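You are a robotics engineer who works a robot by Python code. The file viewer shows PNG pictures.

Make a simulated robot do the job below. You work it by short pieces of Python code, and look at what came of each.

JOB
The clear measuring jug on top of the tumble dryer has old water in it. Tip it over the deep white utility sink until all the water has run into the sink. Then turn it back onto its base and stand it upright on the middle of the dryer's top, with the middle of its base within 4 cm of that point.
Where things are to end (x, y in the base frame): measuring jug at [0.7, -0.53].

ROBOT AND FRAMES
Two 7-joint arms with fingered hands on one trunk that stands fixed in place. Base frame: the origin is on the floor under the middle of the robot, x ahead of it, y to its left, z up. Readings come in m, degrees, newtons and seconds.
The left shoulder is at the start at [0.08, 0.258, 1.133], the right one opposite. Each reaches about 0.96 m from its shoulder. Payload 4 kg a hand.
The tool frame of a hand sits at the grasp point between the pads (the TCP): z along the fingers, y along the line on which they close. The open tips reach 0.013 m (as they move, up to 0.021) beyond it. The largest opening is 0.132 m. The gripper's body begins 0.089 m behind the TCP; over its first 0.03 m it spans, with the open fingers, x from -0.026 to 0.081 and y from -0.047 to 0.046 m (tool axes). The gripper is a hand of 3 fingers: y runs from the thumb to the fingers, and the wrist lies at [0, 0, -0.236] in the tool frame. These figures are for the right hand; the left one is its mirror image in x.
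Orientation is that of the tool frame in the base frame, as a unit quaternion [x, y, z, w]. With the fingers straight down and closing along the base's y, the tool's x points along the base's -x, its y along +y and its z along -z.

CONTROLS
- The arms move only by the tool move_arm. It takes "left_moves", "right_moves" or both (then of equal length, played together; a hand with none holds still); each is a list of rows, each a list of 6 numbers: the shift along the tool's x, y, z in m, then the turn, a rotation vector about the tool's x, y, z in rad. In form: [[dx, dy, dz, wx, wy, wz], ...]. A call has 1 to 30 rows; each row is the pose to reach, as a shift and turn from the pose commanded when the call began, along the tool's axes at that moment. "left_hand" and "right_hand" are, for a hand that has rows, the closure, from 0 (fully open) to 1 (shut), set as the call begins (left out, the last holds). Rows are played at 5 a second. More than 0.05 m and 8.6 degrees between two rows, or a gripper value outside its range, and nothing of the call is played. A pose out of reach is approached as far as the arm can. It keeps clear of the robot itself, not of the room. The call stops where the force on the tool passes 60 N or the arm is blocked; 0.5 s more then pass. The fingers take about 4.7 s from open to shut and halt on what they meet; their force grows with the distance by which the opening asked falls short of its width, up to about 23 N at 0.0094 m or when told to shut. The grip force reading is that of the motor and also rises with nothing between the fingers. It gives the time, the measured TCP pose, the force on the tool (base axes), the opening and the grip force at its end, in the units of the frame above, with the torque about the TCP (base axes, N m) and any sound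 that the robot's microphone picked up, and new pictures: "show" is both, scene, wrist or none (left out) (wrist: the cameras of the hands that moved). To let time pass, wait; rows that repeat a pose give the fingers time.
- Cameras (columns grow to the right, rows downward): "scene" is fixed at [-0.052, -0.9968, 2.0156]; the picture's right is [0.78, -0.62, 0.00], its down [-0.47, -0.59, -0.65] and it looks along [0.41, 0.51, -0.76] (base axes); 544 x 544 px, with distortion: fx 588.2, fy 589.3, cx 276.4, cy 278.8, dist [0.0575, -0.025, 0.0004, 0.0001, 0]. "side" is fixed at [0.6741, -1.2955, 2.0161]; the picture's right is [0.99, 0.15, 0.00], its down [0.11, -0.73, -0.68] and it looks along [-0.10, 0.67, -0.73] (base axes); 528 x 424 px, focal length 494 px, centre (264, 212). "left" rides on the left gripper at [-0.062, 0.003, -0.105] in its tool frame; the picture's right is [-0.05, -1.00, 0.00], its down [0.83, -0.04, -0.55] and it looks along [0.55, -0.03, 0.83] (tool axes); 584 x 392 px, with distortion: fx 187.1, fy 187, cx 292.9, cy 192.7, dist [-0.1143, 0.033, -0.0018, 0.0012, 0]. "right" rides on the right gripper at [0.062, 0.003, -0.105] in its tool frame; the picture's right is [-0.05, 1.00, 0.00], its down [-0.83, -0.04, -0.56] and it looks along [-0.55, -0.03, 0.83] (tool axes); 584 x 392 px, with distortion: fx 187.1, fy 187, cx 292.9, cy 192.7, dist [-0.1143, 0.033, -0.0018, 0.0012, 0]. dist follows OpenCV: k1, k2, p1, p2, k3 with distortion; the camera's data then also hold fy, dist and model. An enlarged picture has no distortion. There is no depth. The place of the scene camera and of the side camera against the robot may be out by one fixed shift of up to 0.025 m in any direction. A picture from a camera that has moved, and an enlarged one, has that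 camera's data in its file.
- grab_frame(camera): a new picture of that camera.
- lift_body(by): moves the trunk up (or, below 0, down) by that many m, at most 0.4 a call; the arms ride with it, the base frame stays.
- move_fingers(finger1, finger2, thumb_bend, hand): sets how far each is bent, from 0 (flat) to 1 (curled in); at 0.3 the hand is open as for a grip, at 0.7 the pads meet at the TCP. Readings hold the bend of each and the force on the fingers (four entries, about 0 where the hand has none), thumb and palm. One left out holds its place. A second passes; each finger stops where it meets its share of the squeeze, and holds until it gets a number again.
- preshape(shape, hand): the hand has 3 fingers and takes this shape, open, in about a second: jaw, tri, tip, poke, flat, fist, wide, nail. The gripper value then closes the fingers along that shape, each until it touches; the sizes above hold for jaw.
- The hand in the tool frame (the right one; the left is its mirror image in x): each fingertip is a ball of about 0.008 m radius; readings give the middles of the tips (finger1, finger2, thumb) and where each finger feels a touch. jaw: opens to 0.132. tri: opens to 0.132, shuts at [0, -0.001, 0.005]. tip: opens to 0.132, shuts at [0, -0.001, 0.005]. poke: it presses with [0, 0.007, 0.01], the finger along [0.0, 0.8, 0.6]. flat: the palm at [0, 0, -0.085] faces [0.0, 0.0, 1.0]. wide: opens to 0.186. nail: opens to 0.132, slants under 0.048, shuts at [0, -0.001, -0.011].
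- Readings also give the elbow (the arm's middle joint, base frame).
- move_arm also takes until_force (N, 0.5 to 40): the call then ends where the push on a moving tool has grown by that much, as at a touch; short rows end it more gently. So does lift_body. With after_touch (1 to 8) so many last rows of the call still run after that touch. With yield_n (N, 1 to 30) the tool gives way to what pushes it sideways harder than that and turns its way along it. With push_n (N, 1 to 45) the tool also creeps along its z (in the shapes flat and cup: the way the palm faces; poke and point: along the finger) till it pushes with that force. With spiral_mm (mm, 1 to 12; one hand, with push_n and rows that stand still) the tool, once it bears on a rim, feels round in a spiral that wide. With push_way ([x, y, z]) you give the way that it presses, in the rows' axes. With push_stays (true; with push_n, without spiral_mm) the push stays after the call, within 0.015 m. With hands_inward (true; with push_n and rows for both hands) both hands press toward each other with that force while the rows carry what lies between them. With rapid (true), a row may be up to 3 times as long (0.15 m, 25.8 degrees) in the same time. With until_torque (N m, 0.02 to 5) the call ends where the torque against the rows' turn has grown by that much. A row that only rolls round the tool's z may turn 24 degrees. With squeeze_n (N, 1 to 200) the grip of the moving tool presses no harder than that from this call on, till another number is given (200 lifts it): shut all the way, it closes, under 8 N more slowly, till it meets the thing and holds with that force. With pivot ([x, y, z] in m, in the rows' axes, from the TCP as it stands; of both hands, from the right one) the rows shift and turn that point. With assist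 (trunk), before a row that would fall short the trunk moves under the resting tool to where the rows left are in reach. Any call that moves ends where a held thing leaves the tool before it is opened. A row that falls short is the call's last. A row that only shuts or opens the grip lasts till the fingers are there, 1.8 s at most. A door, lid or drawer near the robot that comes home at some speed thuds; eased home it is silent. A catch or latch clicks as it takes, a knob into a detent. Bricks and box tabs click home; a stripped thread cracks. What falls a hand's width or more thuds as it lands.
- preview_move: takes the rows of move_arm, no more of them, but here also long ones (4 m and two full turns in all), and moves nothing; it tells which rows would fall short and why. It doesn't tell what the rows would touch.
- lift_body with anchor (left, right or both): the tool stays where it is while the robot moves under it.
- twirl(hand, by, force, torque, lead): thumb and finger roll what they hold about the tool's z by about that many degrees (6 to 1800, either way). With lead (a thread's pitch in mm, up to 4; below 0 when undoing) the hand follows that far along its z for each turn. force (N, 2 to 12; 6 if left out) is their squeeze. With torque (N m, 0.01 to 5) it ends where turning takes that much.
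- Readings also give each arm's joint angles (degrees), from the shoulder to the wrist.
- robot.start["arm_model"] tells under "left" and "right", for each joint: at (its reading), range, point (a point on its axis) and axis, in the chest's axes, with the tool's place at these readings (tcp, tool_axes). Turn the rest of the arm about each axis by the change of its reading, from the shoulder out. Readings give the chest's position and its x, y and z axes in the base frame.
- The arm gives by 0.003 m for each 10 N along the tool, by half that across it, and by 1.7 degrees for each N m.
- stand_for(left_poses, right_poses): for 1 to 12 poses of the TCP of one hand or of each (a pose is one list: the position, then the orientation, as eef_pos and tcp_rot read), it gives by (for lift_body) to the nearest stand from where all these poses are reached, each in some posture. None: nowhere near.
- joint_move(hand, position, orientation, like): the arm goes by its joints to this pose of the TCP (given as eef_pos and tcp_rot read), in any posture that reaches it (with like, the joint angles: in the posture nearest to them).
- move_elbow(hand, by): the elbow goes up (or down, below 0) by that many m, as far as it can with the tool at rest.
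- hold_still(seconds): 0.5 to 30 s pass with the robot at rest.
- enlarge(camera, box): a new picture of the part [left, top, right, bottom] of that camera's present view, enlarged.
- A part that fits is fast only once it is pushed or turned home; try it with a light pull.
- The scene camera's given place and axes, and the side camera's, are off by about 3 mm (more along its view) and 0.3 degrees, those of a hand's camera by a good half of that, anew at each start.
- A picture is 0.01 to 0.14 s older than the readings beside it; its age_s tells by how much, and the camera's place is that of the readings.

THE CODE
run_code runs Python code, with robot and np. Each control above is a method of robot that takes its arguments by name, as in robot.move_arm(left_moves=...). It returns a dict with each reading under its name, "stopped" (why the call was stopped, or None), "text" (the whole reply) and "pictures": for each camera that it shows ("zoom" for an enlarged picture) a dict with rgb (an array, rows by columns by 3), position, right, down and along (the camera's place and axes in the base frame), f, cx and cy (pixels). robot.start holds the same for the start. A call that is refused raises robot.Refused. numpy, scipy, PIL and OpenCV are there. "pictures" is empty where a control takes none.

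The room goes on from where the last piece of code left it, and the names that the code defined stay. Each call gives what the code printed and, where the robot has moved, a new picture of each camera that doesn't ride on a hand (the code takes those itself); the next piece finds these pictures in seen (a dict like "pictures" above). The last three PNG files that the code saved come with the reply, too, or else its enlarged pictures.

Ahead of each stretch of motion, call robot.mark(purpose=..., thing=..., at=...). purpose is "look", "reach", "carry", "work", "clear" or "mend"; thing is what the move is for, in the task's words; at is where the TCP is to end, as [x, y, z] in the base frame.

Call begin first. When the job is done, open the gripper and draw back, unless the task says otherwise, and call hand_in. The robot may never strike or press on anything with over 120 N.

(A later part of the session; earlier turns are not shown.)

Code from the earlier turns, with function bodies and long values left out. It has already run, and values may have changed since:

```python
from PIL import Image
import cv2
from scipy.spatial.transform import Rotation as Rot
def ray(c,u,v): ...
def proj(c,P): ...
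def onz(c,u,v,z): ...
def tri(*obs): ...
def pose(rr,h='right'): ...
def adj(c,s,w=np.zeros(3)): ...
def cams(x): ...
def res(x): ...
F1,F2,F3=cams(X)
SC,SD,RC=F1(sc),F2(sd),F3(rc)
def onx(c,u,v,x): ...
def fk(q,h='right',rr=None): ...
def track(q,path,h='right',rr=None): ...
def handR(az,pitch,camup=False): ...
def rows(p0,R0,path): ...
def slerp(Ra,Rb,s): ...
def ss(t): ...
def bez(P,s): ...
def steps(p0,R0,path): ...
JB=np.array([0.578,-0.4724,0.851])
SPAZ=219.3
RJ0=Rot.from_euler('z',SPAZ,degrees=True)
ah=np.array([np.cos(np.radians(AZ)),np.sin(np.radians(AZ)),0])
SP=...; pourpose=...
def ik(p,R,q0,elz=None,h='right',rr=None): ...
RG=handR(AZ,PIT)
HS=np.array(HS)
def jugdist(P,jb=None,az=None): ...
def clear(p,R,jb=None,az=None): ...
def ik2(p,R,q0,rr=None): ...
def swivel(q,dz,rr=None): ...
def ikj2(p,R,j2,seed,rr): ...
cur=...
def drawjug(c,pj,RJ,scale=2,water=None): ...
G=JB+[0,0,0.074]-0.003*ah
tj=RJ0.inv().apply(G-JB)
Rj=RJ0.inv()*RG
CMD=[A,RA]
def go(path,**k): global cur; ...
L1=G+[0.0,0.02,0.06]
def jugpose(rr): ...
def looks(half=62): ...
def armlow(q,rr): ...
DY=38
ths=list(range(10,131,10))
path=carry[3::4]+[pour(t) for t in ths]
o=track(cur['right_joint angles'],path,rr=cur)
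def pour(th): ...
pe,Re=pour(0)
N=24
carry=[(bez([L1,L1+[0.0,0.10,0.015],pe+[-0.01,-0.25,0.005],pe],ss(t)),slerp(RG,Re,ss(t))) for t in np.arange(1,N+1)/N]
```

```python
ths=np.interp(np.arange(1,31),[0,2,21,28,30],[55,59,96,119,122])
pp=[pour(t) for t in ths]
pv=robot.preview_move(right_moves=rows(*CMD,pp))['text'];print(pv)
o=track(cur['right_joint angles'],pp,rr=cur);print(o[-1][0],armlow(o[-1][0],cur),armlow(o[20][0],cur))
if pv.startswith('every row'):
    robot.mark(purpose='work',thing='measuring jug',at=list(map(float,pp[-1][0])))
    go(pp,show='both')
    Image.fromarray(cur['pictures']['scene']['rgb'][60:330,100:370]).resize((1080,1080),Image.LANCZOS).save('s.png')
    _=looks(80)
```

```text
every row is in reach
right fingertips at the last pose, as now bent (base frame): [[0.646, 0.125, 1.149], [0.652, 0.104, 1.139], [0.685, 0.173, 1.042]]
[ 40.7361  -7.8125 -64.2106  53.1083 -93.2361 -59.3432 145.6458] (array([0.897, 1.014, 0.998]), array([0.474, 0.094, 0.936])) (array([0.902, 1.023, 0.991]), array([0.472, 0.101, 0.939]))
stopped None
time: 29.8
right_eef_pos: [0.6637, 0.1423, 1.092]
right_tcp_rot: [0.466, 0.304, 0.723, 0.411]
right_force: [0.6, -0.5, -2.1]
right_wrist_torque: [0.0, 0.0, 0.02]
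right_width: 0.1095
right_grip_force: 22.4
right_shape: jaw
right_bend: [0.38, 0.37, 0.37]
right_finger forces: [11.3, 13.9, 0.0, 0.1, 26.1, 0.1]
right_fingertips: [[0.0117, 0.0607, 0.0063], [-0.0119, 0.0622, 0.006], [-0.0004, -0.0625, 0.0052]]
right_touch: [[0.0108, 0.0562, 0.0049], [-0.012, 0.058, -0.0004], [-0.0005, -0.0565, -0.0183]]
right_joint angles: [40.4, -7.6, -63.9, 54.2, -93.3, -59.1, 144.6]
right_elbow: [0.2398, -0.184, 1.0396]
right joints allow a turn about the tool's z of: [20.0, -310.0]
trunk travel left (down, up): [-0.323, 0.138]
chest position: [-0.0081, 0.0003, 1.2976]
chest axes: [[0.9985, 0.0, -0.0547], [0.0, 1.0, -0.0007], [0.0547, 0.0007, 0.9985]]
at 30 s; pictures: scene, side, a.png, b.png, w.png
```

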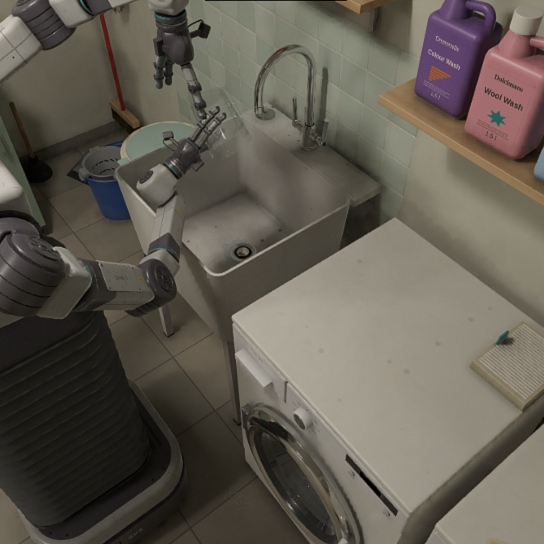

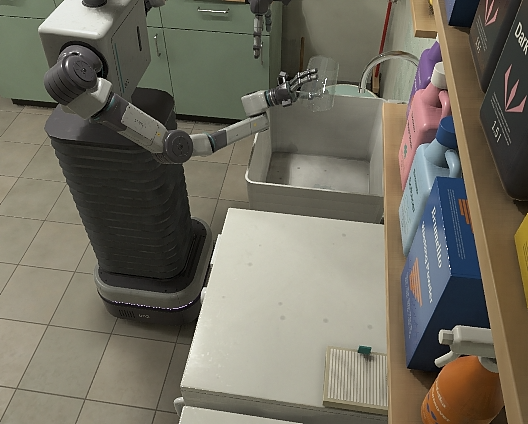

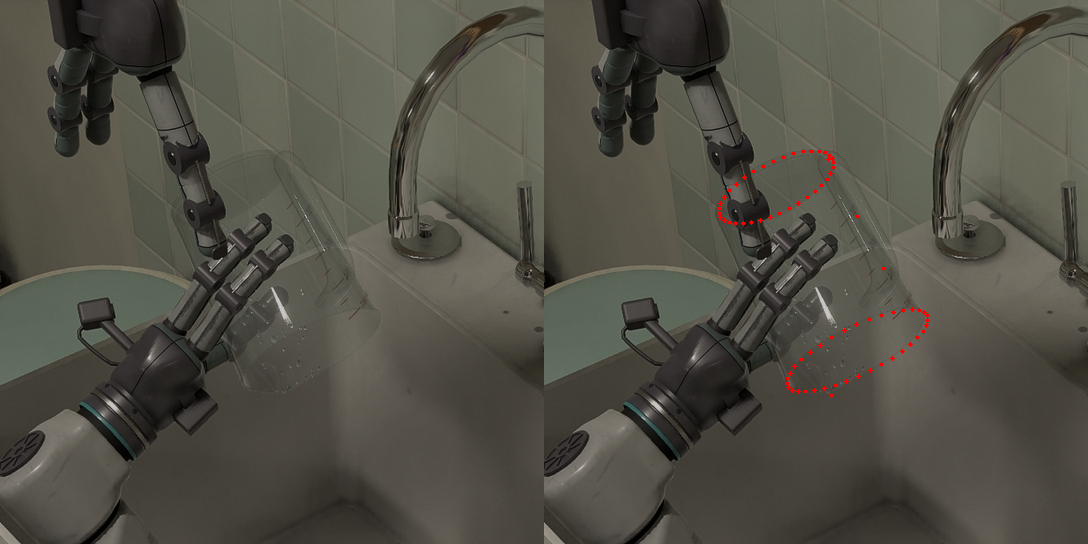

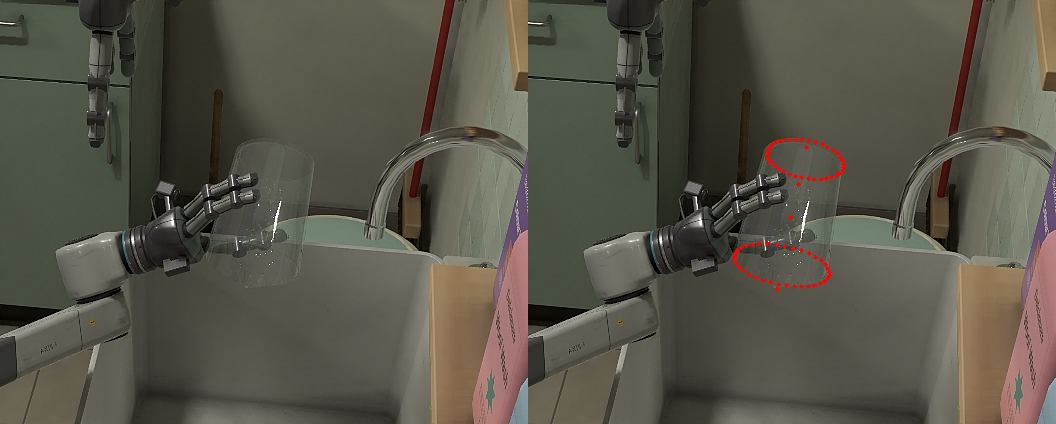

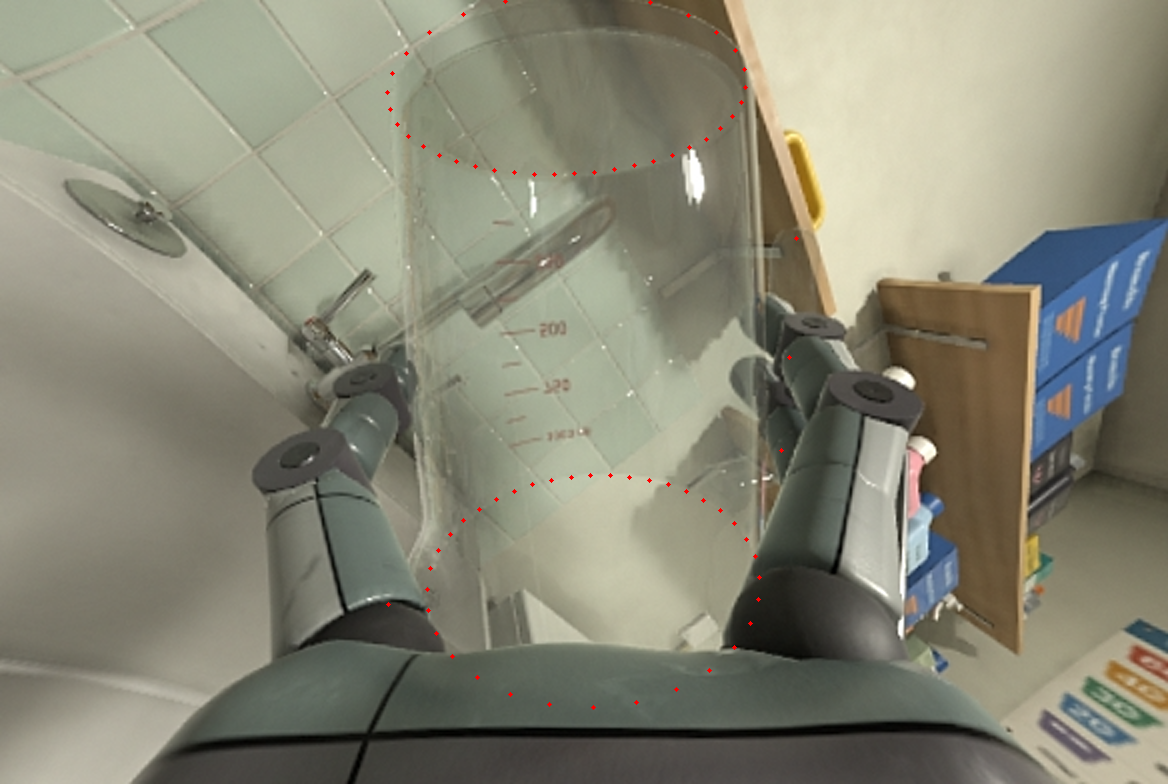

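```python
h=robot.hold_still(seconds=2);print({k:v for k,v in h.items() if k.startswith('right_') and 'force' in k})
a=robot.enlarge(camera='scene',box=[160,80,260,180])['pictures']['zoom'];Image.fromarray(cv2.convertScaleAbs(a['rgb'],alpha=1.5)).save('a.png')
b=robot.enlarge(camera='scene',box=[130,140,350,360])['pictures']['zoom'];Image.fromarray(cv2.convertScaleAbs(b['rgb'],alpha=1.4)).resize((900,900),Image.LANCZOS).save('b.png')
c=robot.enlarge(camera='side',box=[280,50,360,130])['pictures']['zoom'];Image.fromarray(cv2.convertScaleAbs(c['rgb'],alpha=1.5)).save('c.png')
```

```text
{'right_force': [-0.1, -0.1, -2.1], 'right_mean force': [-0.03, -0.18, -1.74], 'right_grip_force': 23.5, 'right_finger forces': [11.3, 13.8, 0.0, 0.0, 26.1, 0.1]}
at 32 s; pictures: scene, side, a.png, b.png, c.png
```

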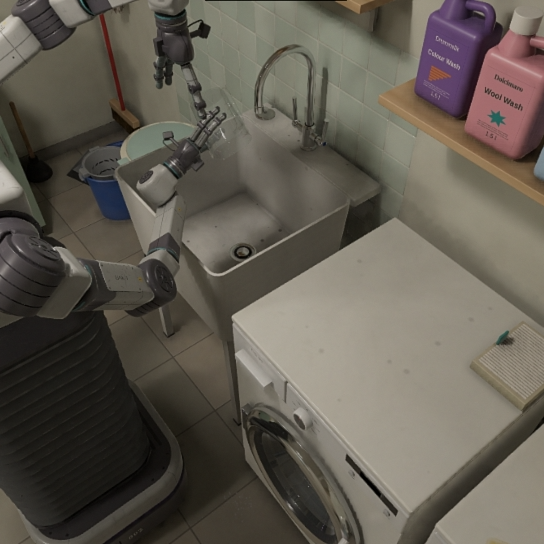

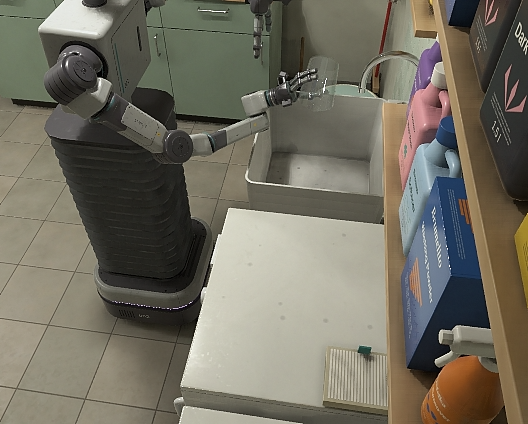

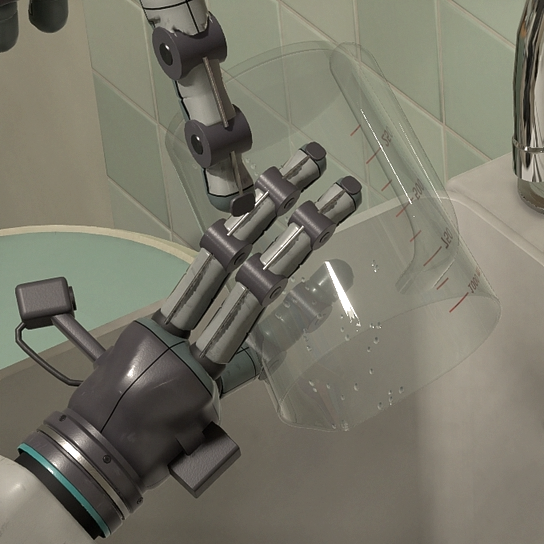

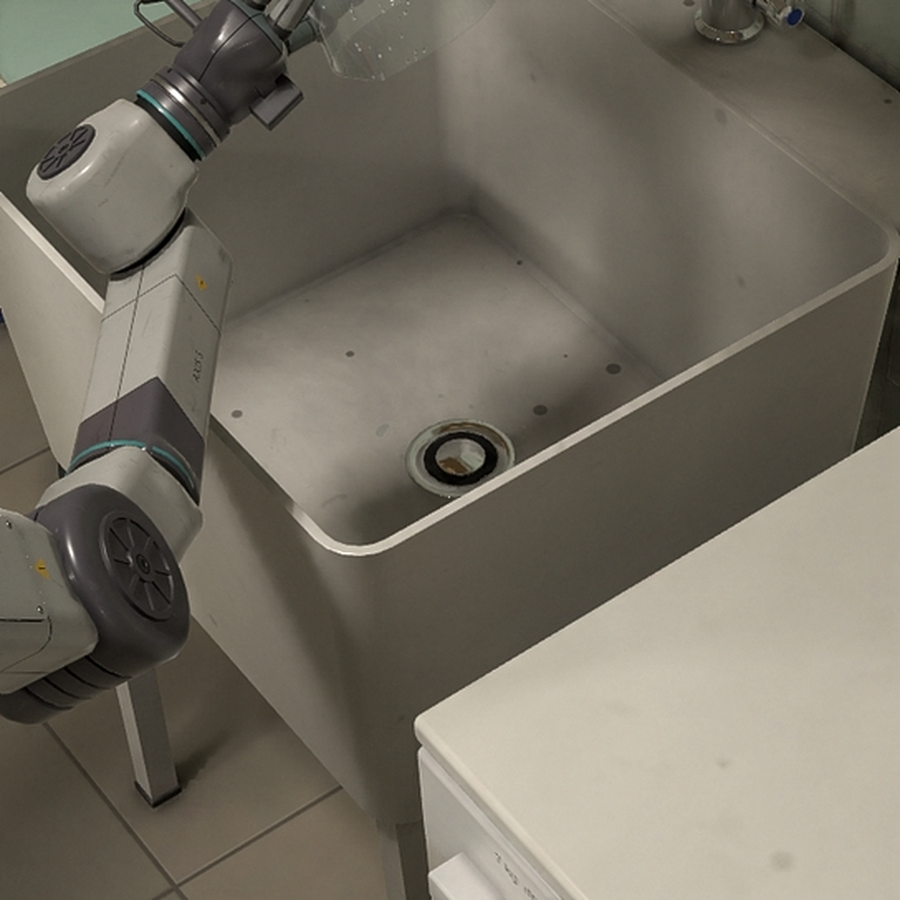

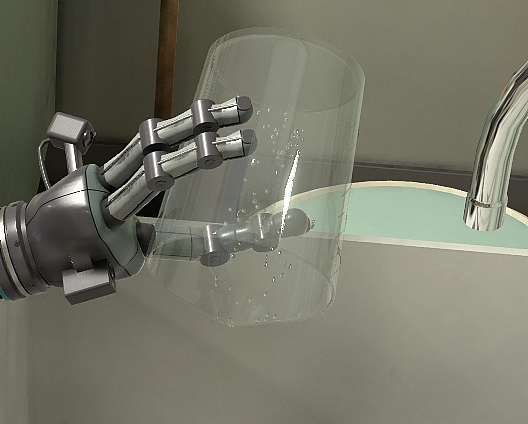

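```python
TB=np.array([0.70,-0.53,0.851]);GP=G+(TB-JB);H=GP+[0,0,0.018]
P0=CMD[0].copy()
N=30
wv=np.array([2.5,5.5]+[8]*13+[6,3,1]);th=np.r_[122-np.cumsum(wv)*122/wv.sum(),np.zeros(N-len(wv))]
cv=np.array([bez([P0,P0+[0,-0.25,-0.06],H+[0,0.02,0.11],H],s) for s in np.linspace(0,1,400)]);al=np.r_[0,np.cumsum(np.linalg.norm(np.diff(cv,axis=0),axis=1))]
v=np.interp(np.arange(1,N+1),[0,5,15,23,29,30],[0,0.05,1,1,0.2,0.07]);d=np.cumsum(v)/v.sum()
ret=[]
for i in range(N):
    p=np.array([np.interp(d[i]*al[-1],al,cv[:,k]) for k in range(3)])
    RJ=Rot.from_euler('ZYZ',[SPAZ+DY*(1-d[i])+6,th[i],-6],degrees=True);ret.append((p,RJ*Rj))
sp=steps(*CMD,ret);print(sp)
o=track(cur['right_joint angles'],ret,rr=cur)
low=min(armlow(q,cur)[0].min() for q,e,pts in o[:22])
for i in range(0,N,3):print(i,th[i].round(0),ret[i][0].round(3),o[i][0].round(0),o[i][2][3].round(2),armlow(o[i][0],cur)[0])
print(o[-1][0],armlow(o[-1][0],cur),low)
pv=robot.preview_move(right_moves=rows(*CMD,ret))['text'];print(pv)
if pv.startswith('every row') and low>0.89 and sp[0]<0.05 and sp[1]<8.6 and armlow(o[-1][0],cur)[0].min()>0.885:
    robot.mark(purpose='carry',thing='measuring jug',at=list(map(float,GP)))
    go(ret,show='wrist')
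    ZL=looks()
```

```text
(np.float64(0.041153045153226084), np.float64(8.300867385952941))
0 120.0 [0.662 0.143 1.092] [ 40.  -7. -64.  54. -93. -58. 143.] [ 0.24 -0.19  1.04] [0.899 1.016 0.999]
3 98.0 [0.662 0.139 1.091] [ 39.  -1. -63.  64. -87. -48. 116.] [ 0.24 -0.22  1.03] [0.919 1.045 1.01 ]
6 74.0 [0.663 0.122 1.087] [ 35.   3. -60.  75. -73. -40.  79.] [ 0.22 -0.25  1.02] [0.953 1.097 1.01 ]
9 50.0 [0.663 0.07  1.077] [ 35.  10. -60.  87. -50. -45.  39.] [ 0.22 -0.29  1.02] [0.984 1.131 1.013]
12 26.0 [ 0.666 -0.018  1.064] [ 37.  20. -63.  97. -32. -58.  10.] [ 0.23 -0.35  1.03] [1.007 1.146 1.008]
15 4.0 [ 0.671 -0.136  1.051] [ 40.  31. -62. 104. -21. -69.  -9.] [ 0.22 -0.41  1.06] [1.023 1.157 1.004]
18 0.0 [ 0.679 -0.259  1.038] [ 37.  42. -58. 105. -18. -66.  -8.] [ 0.19 -0.47  1.08] [1.014 1.15  0.993]
21 0.0 [ 0.687 -0.381  1.021] [ 33.  52. -53. 101. -16. -60.  -3.] [ 0.16 -0.51  1.11] [0.997 1.135 0.976]
24 0.0 [ 0.694 -0.483  0.991] [ 31.  55. -50.  91. -17. -52.   3.] [ 0.15 -0.52  1.12] [0.967 1.105 0.946]
27 0.0 [ 0.697 -0.525  0.954] [ 30.  53. -50.  82. -21. -48.   8.] [ 0.15 -0.51  1.11] [0.93  1.066 0.908]
[ 30.0245  52.386  -50.1966  80.4239 -22.1186 -47.2944   8.8109] (array([0.919, 1.055, 0.898]), array([ 0.476, -0.415,  0.95 ])) 0.899
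every row is in reach
right fingertips at the last pose, as now bent (base frame): [[0.729, -0.477, 0.93], [0.737, -0.48, 0.952], [0.67, -0.584, 0.942]]
stopped None
time: 38.8
right_eef_pos: [0.6979, -0.5293, 0.9443]
right_tcp_rot: [0.212, 0.793, -0.147, 0.553]
right_force: [0.2, -0.1, -2.2]
right_wrist_torque: [-0.01, 0.02, 0.02]
right_width: 0.1088
right_grip_force: 22.8
right_shape: jaw
right_bend: [0.37, 0.37, 0.37]
right_finger forces: [11.1, 14.4, 0.1, 0.1, 25.1, 0.0]
right_fingertips: [[0.0115, 0.0621, 0.0049], [-0.0119, 0.0622, 0.006], [-0.0001, -0.061, 0.0044]]
right_touch: [[0.0108, 0.0573, 0.0041], [-0.0118, 0.0585, -0.0009], [-0.0011, -0.0564, -0.0178]]
right_joint angles: [29.8, 53.6, -50.3, 82.4, -21.4, -48.1, 8.5]
right_elbow: [0.1469, -0.5157, 1.1084]
right joints allow a turn about the tool's z of: [250.0, -210.0]
trunk travel left (down, up): [-0.323, 0.138]
chest position: [-0.0077, -0.0015, 1.2967]
chest axes: [[0.9985, 0.0001, -0.0546], [0.0, 1.0, 0.0016], [0.0546, -0.0016, 0.9985]]
at 39 s; pictures: scene, side, a.png, b.png, w.png
```

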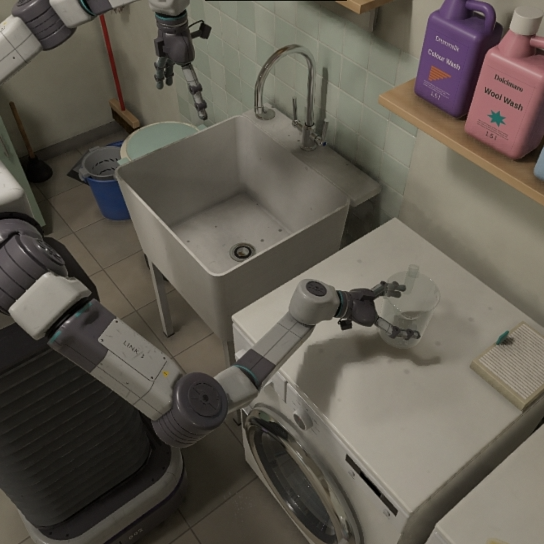

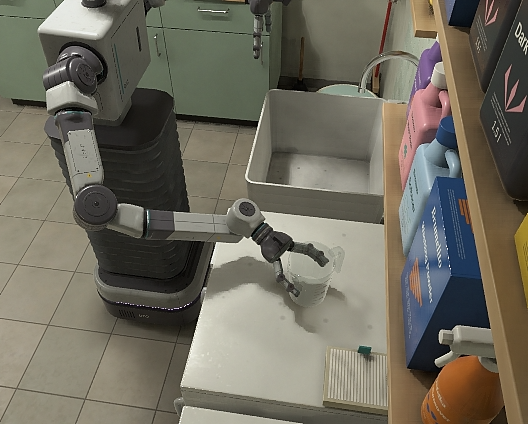

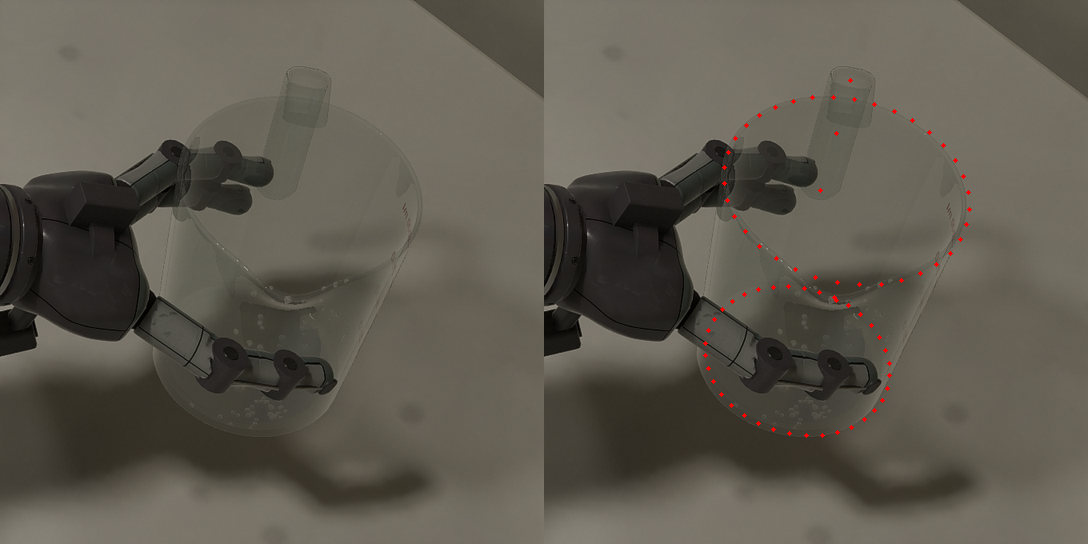

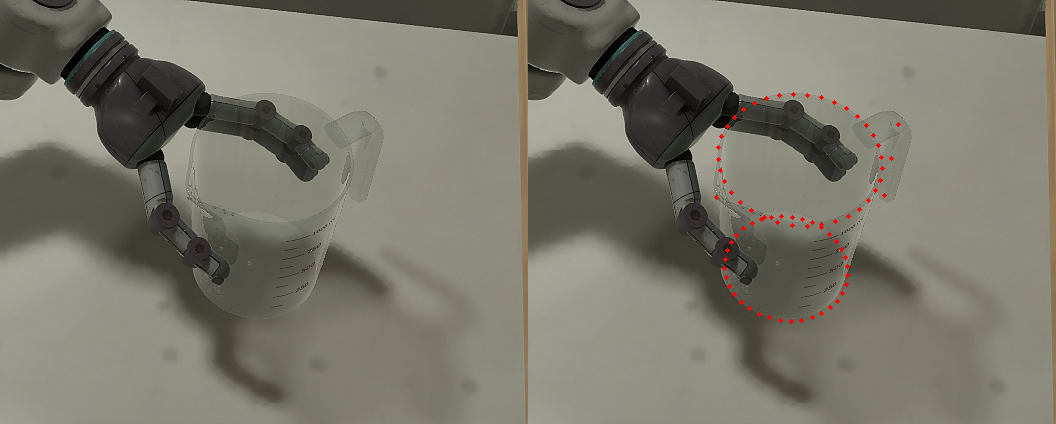

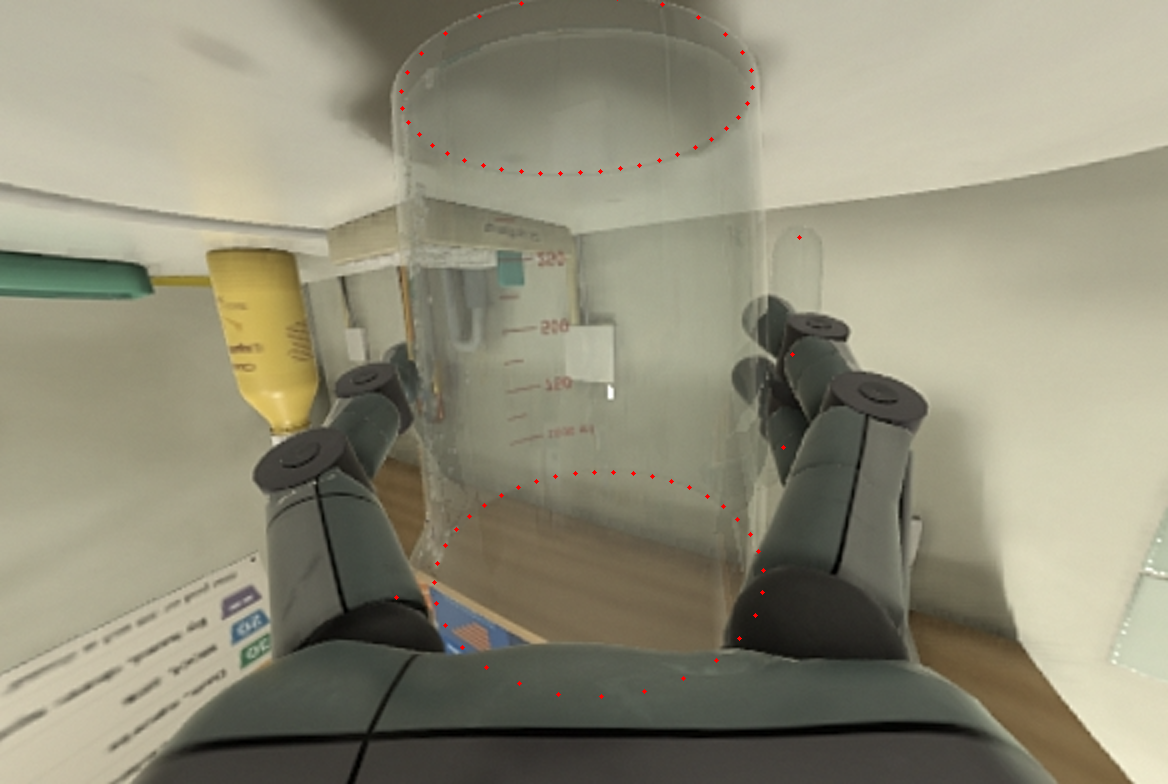

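```python
dn=[(H-[0,0,d],RG) for d in (0.004,0.009,0.013,0.0155,0.0175,0.019,0.0205,0.022)]
go(dn,until_force=3,show='wrist')
ZL=looks()
```

```text
stopped stopped in row 8 (right hand): the force on the tool changed by as much as was asked; the commanded pose now lies on the row's line, as far along as the tool got
time: 40.9
right_eef_pos: [0.6972, -0.5303, 0.9249]
right_tcp_rot: [0.212, 0.792, -0.147, 0.554]
right_force: [1.0, 0.2, 0.7]
right_wrist_torque: [0.09, -0.13, 0.02]
right_width: 0.1088
right_grip_force: 23.3
right_shape: jaw
right_bend: [0.37, 0.37, 0.37]
right_finger forces: [11.6, 13.6, 0.1, 0.1, 25.0, 0.0]
right_fingertips: [[0.0115, 0.0621, 0.0049], [-0.0119, 0.0622, 0.006], [-0.0001, -0.061, 0.0044]]
right_touch: [[0.0113, 0.0568, 0.0041], [-0.0117, 0.0588, -0.0005], [-0.0009, -0.0559, -0.0164]]
right_joint angles: [30.0, 52.3, -51.9, 79.2, -24.1, -46.7, 11.8]
right_elbow: [0.1456, -0.5109, 1.103]
right joints allow a turn about the tool's z of: [250.0, -210.0]
trunk travel left (down, up): [-0.323, 0.138]
chest position: [-0.008, -0.0014, 1.2967]
chest axes: [[0.9985, 0.0001, -0.0543], [0.0, 1.0, 0.0016], [0.0543, -0.0015, 0.9985]]
stopped in row 8 (right hand): the force on the tool changed by as much as was asked; the commanded pose now lies on the row's line, as far along as the tool got
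at 41 s; pictures: scene, side, a.png, b.png, w.png
```

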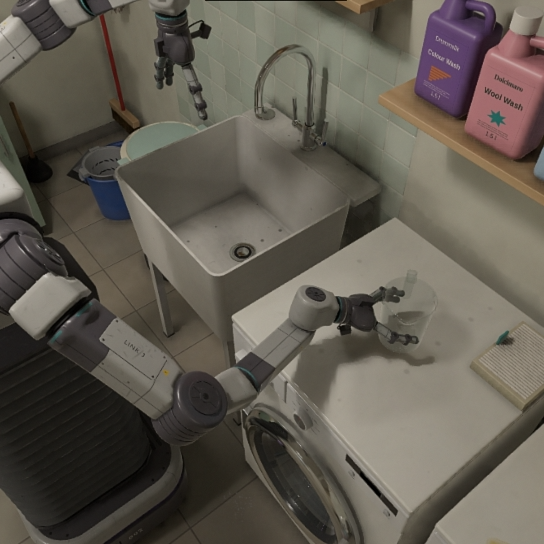

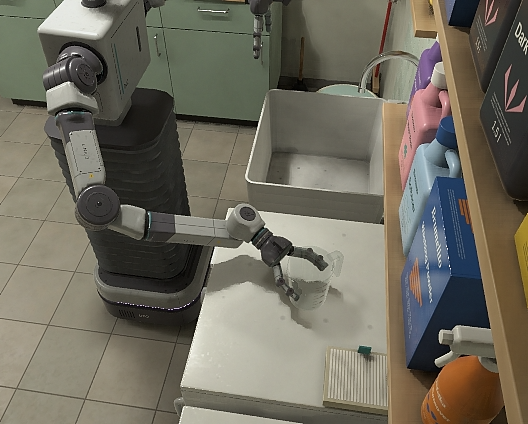

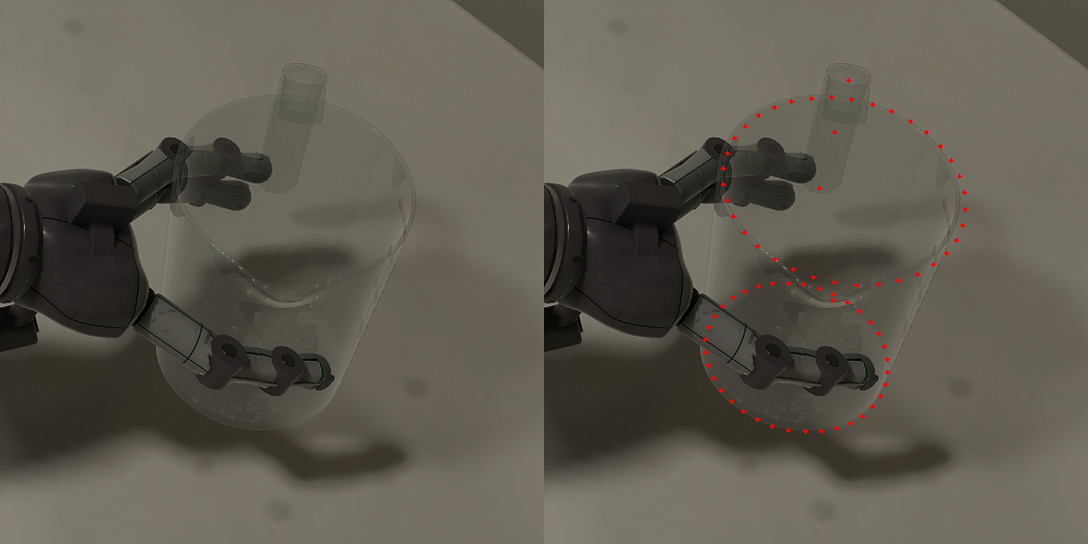

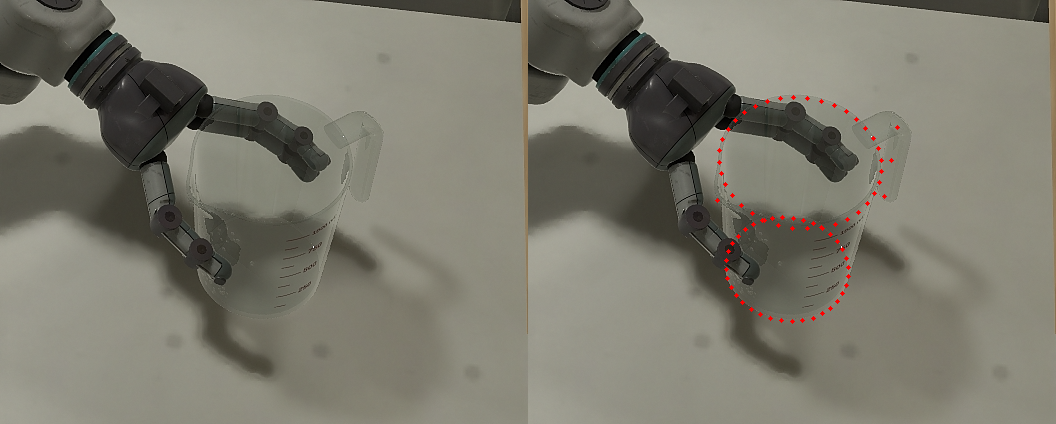

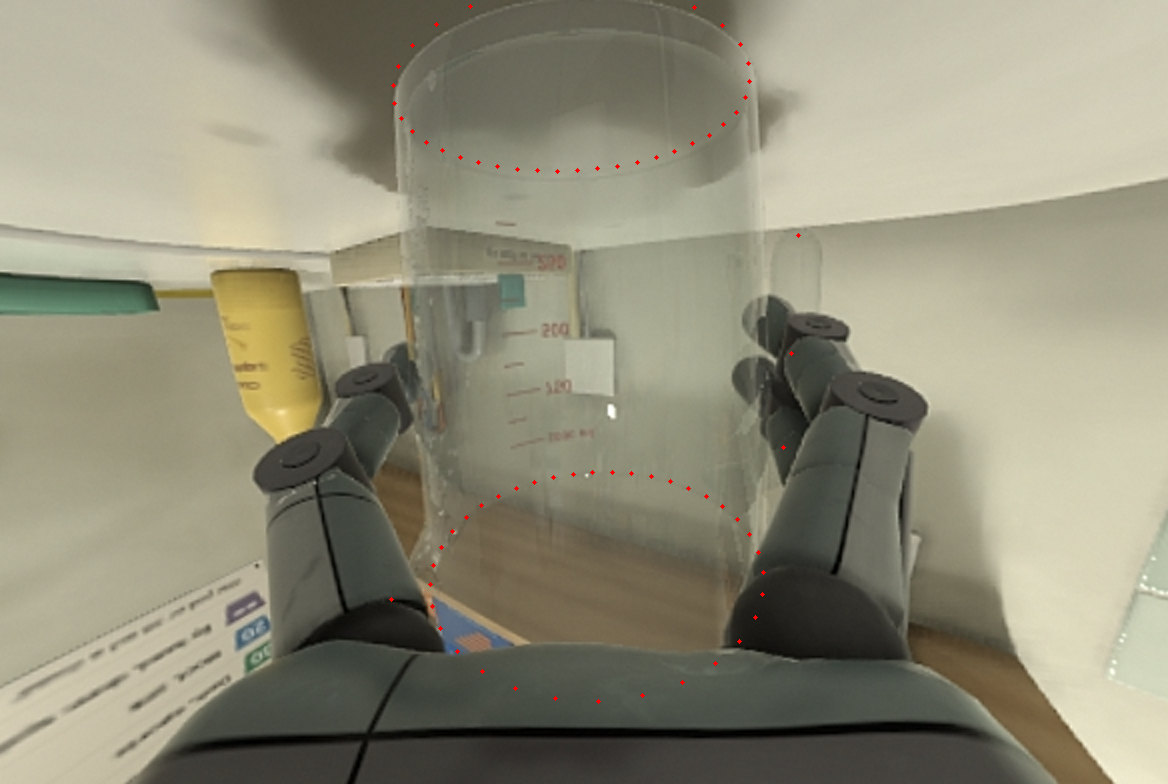

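```python
CMD[:]=[np.array([GP[0],GP[1],cur['right_eef_pos'][2]]),RG]
P0=CMD[0].copy();E=P0-0.19*ah+[0,0,0.09]
robot.mark(purpose='clear',thing='measuring jug',at=list(map(float,E)))
go([tuple(CMD)],right_hand=0)
if cur['right_width']>0.129 and max(cur['right_finger forces'])<1:
    back=[(bez([P0,P0-0.11*ah+[0,0,0.012],E],ss(t)),RG) for t in np.arange(1,12)/11]
    print([round(clear(p,R,TB)[0],3) for p,R in back])
    go(back,show='wrist')
out=[]
for n,cam,F,C in(('a','scene',F1,SC),('b','side',F2,SD)):
    u,v=proj(C,TB+[0,0,0.07])[0];z=F(robot.enlarge(camera=cam,box=[int(u-55),int(v-55),int(u+55),int(v+55)])['pictures']['zoom'])
    Image.fromarray(np.hstack([z['rgb'],drawjug(z,TB,RJ0,1)])).save(n+'.png');out.append(z)
zw=robot.enlarge(camera='right',box=[190,35,400,176])['pictures']['zoom']
Image.fromarray(drawjug(zw,TB,RJ0)).save('w.png')
```

```text
stopped None
time: 42.2
right_eef_pos: [0.697, -0.53, 0.9247]
right_tcp_rot: [0.211, 0.793, -0.146, 0.553]
right_force: [0.3, 0.6, 0.1]
right_mean force: [0.05, -0.3, 0.23]
right_wrist_torque: [0.01, 0.02, 0.01]
right_width: 0.1319
right_grip_force: 0.0
right_shape: jaw
right_bend: [0.3, 0.3, 0.3]
right_finger forces: [0.1, 0.0, 0.0, 0.0, 0.0, 0.1]
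right_fingertips: [[0.0121, 0.0741, 0.0055], [-0.0123, 0.074, 0.0056], [0.0004, -0.0751, 0.0043]]
right_joint angles: [30.0, 52.3, -51.9, 79.3, -23.9, -46.8, 11.5]
right_elbow: [0.1456, -0.5109, 1.103]
right joints allow a turn about the tool's z of: [250.0, -210.0]
trunk travel left (down, up): [-0.323, 0.138]
chest position: [-0.008, -0.0014, 1.2967]
chest axes: [[0.9985, 0.0001, -0.0543], [0.0, 1.0, 0.0015], [0.0543, -0.0015, 0.9985]]
[np.float64(0.005), np.float64(0.011), np.float64(0.017), np.float64(0.029), np.float64(0.046), np.float64(0.066), np.float64(0.085), np.float64(0.103), np.float64(0.118), np.float64(0.129), np.float64(0.133)]
stopped None
time: 45.0
right_eef_pos: [0.5313, -0.4329, 1.016]
right_tcp_rot: [0.211, 0.793, -0.146, 0.553]
right_force: [0.8, -0.4, -0.3]
right_wrist_torque: [0.0, 0.0, -0.02]
right_width: 0.1319
right_grip_force: 0.1
right_shape: jaw
right_bend: [0.3, 0.3, 0.29]
right_finger forces: [0.0, 0.0, 0.0, 0.0, 0.0, 0.1]
right_fingertips: [[0.0121, 0.0741, 0.0055], [-0.0123, 0.074, 0.0056], [0.0004, -0.0751, 0.0043]]
right_joint angles: [11.2, 72.4, -46.9, 124.9, -21.5, -74.5, 14.2]
right_elbow: [0.0645, -0.5741, 1.1757]
right joints allow a turn about the tool's z of: [230.0, -190.0]
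trunk travel left (down, up): [-0.323, 0.138]
chest position: [-0.0105, -0.002, 1.2963]
chest axes: [[0.9986, 0.0001, -0.0538], [0.0, 1.0, 0.0015], [0.0538, -0.0015, 0.9986]]
at 45 s; pictures: scene, side, a.png, b.png, w.png
```

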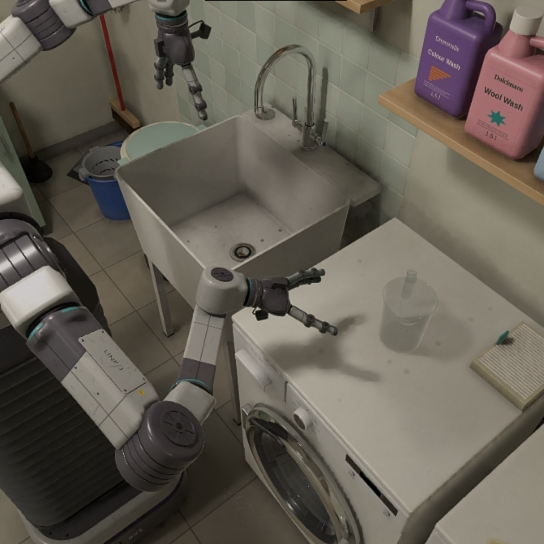

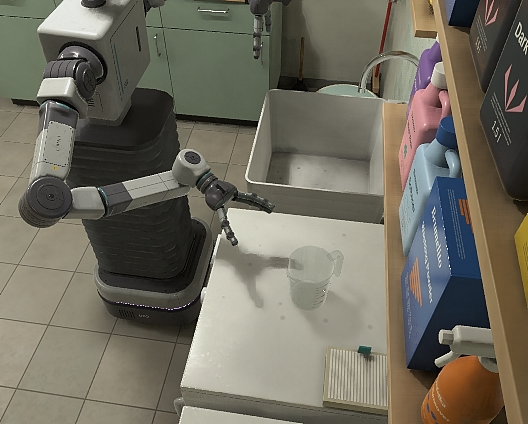

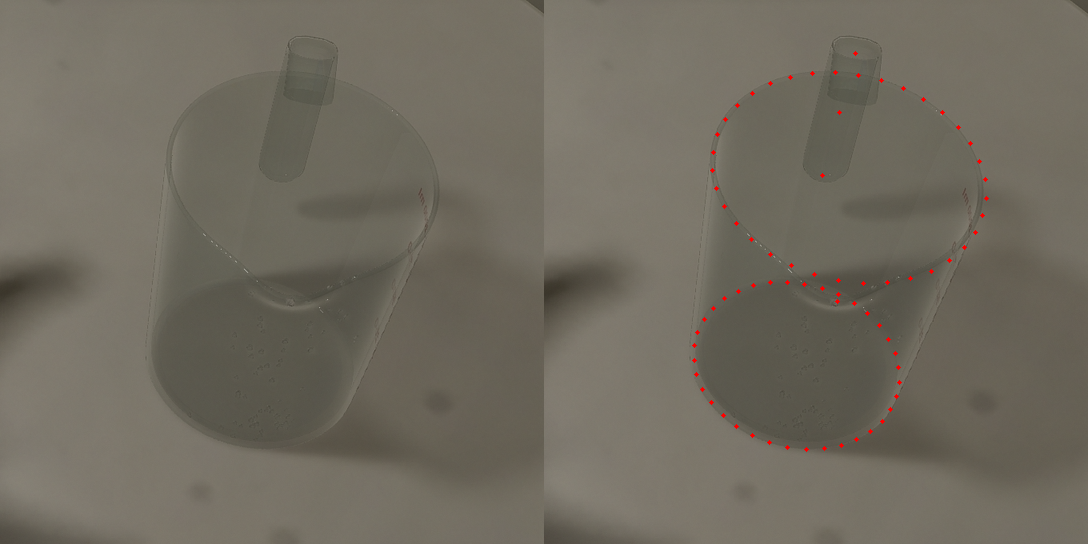

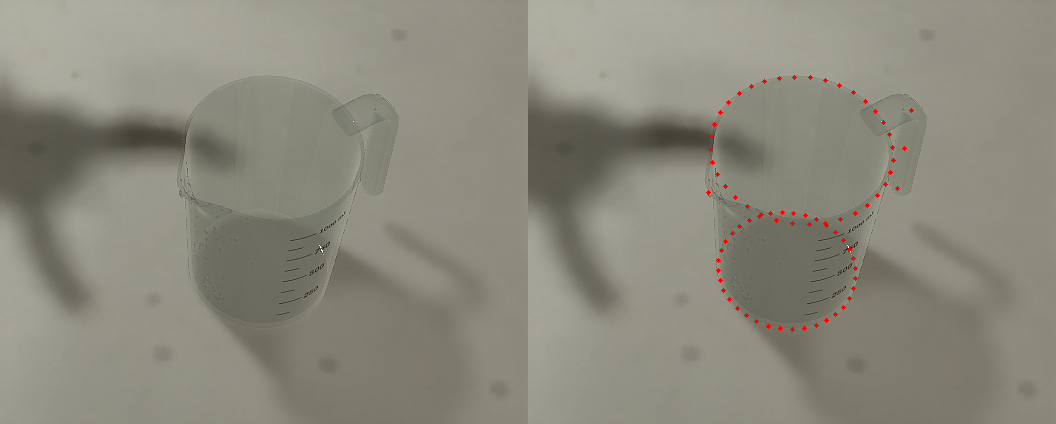

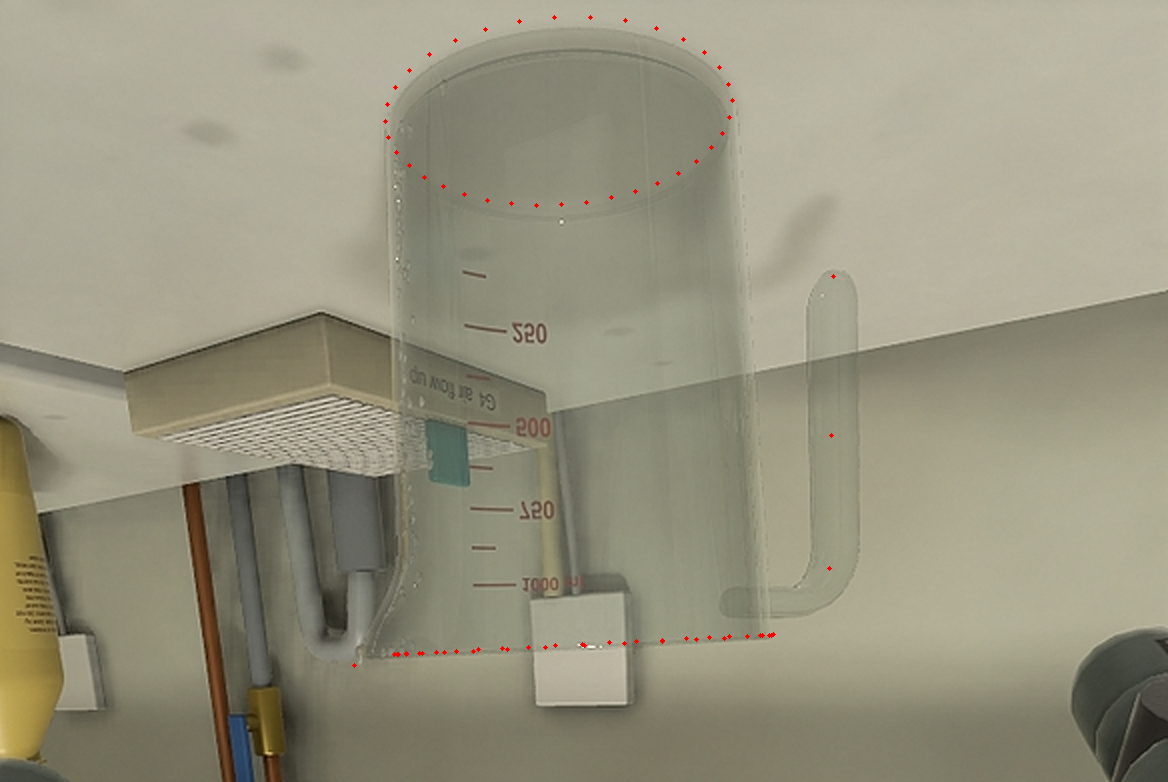

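Request:
hand_in()

```text
Handed in.
```

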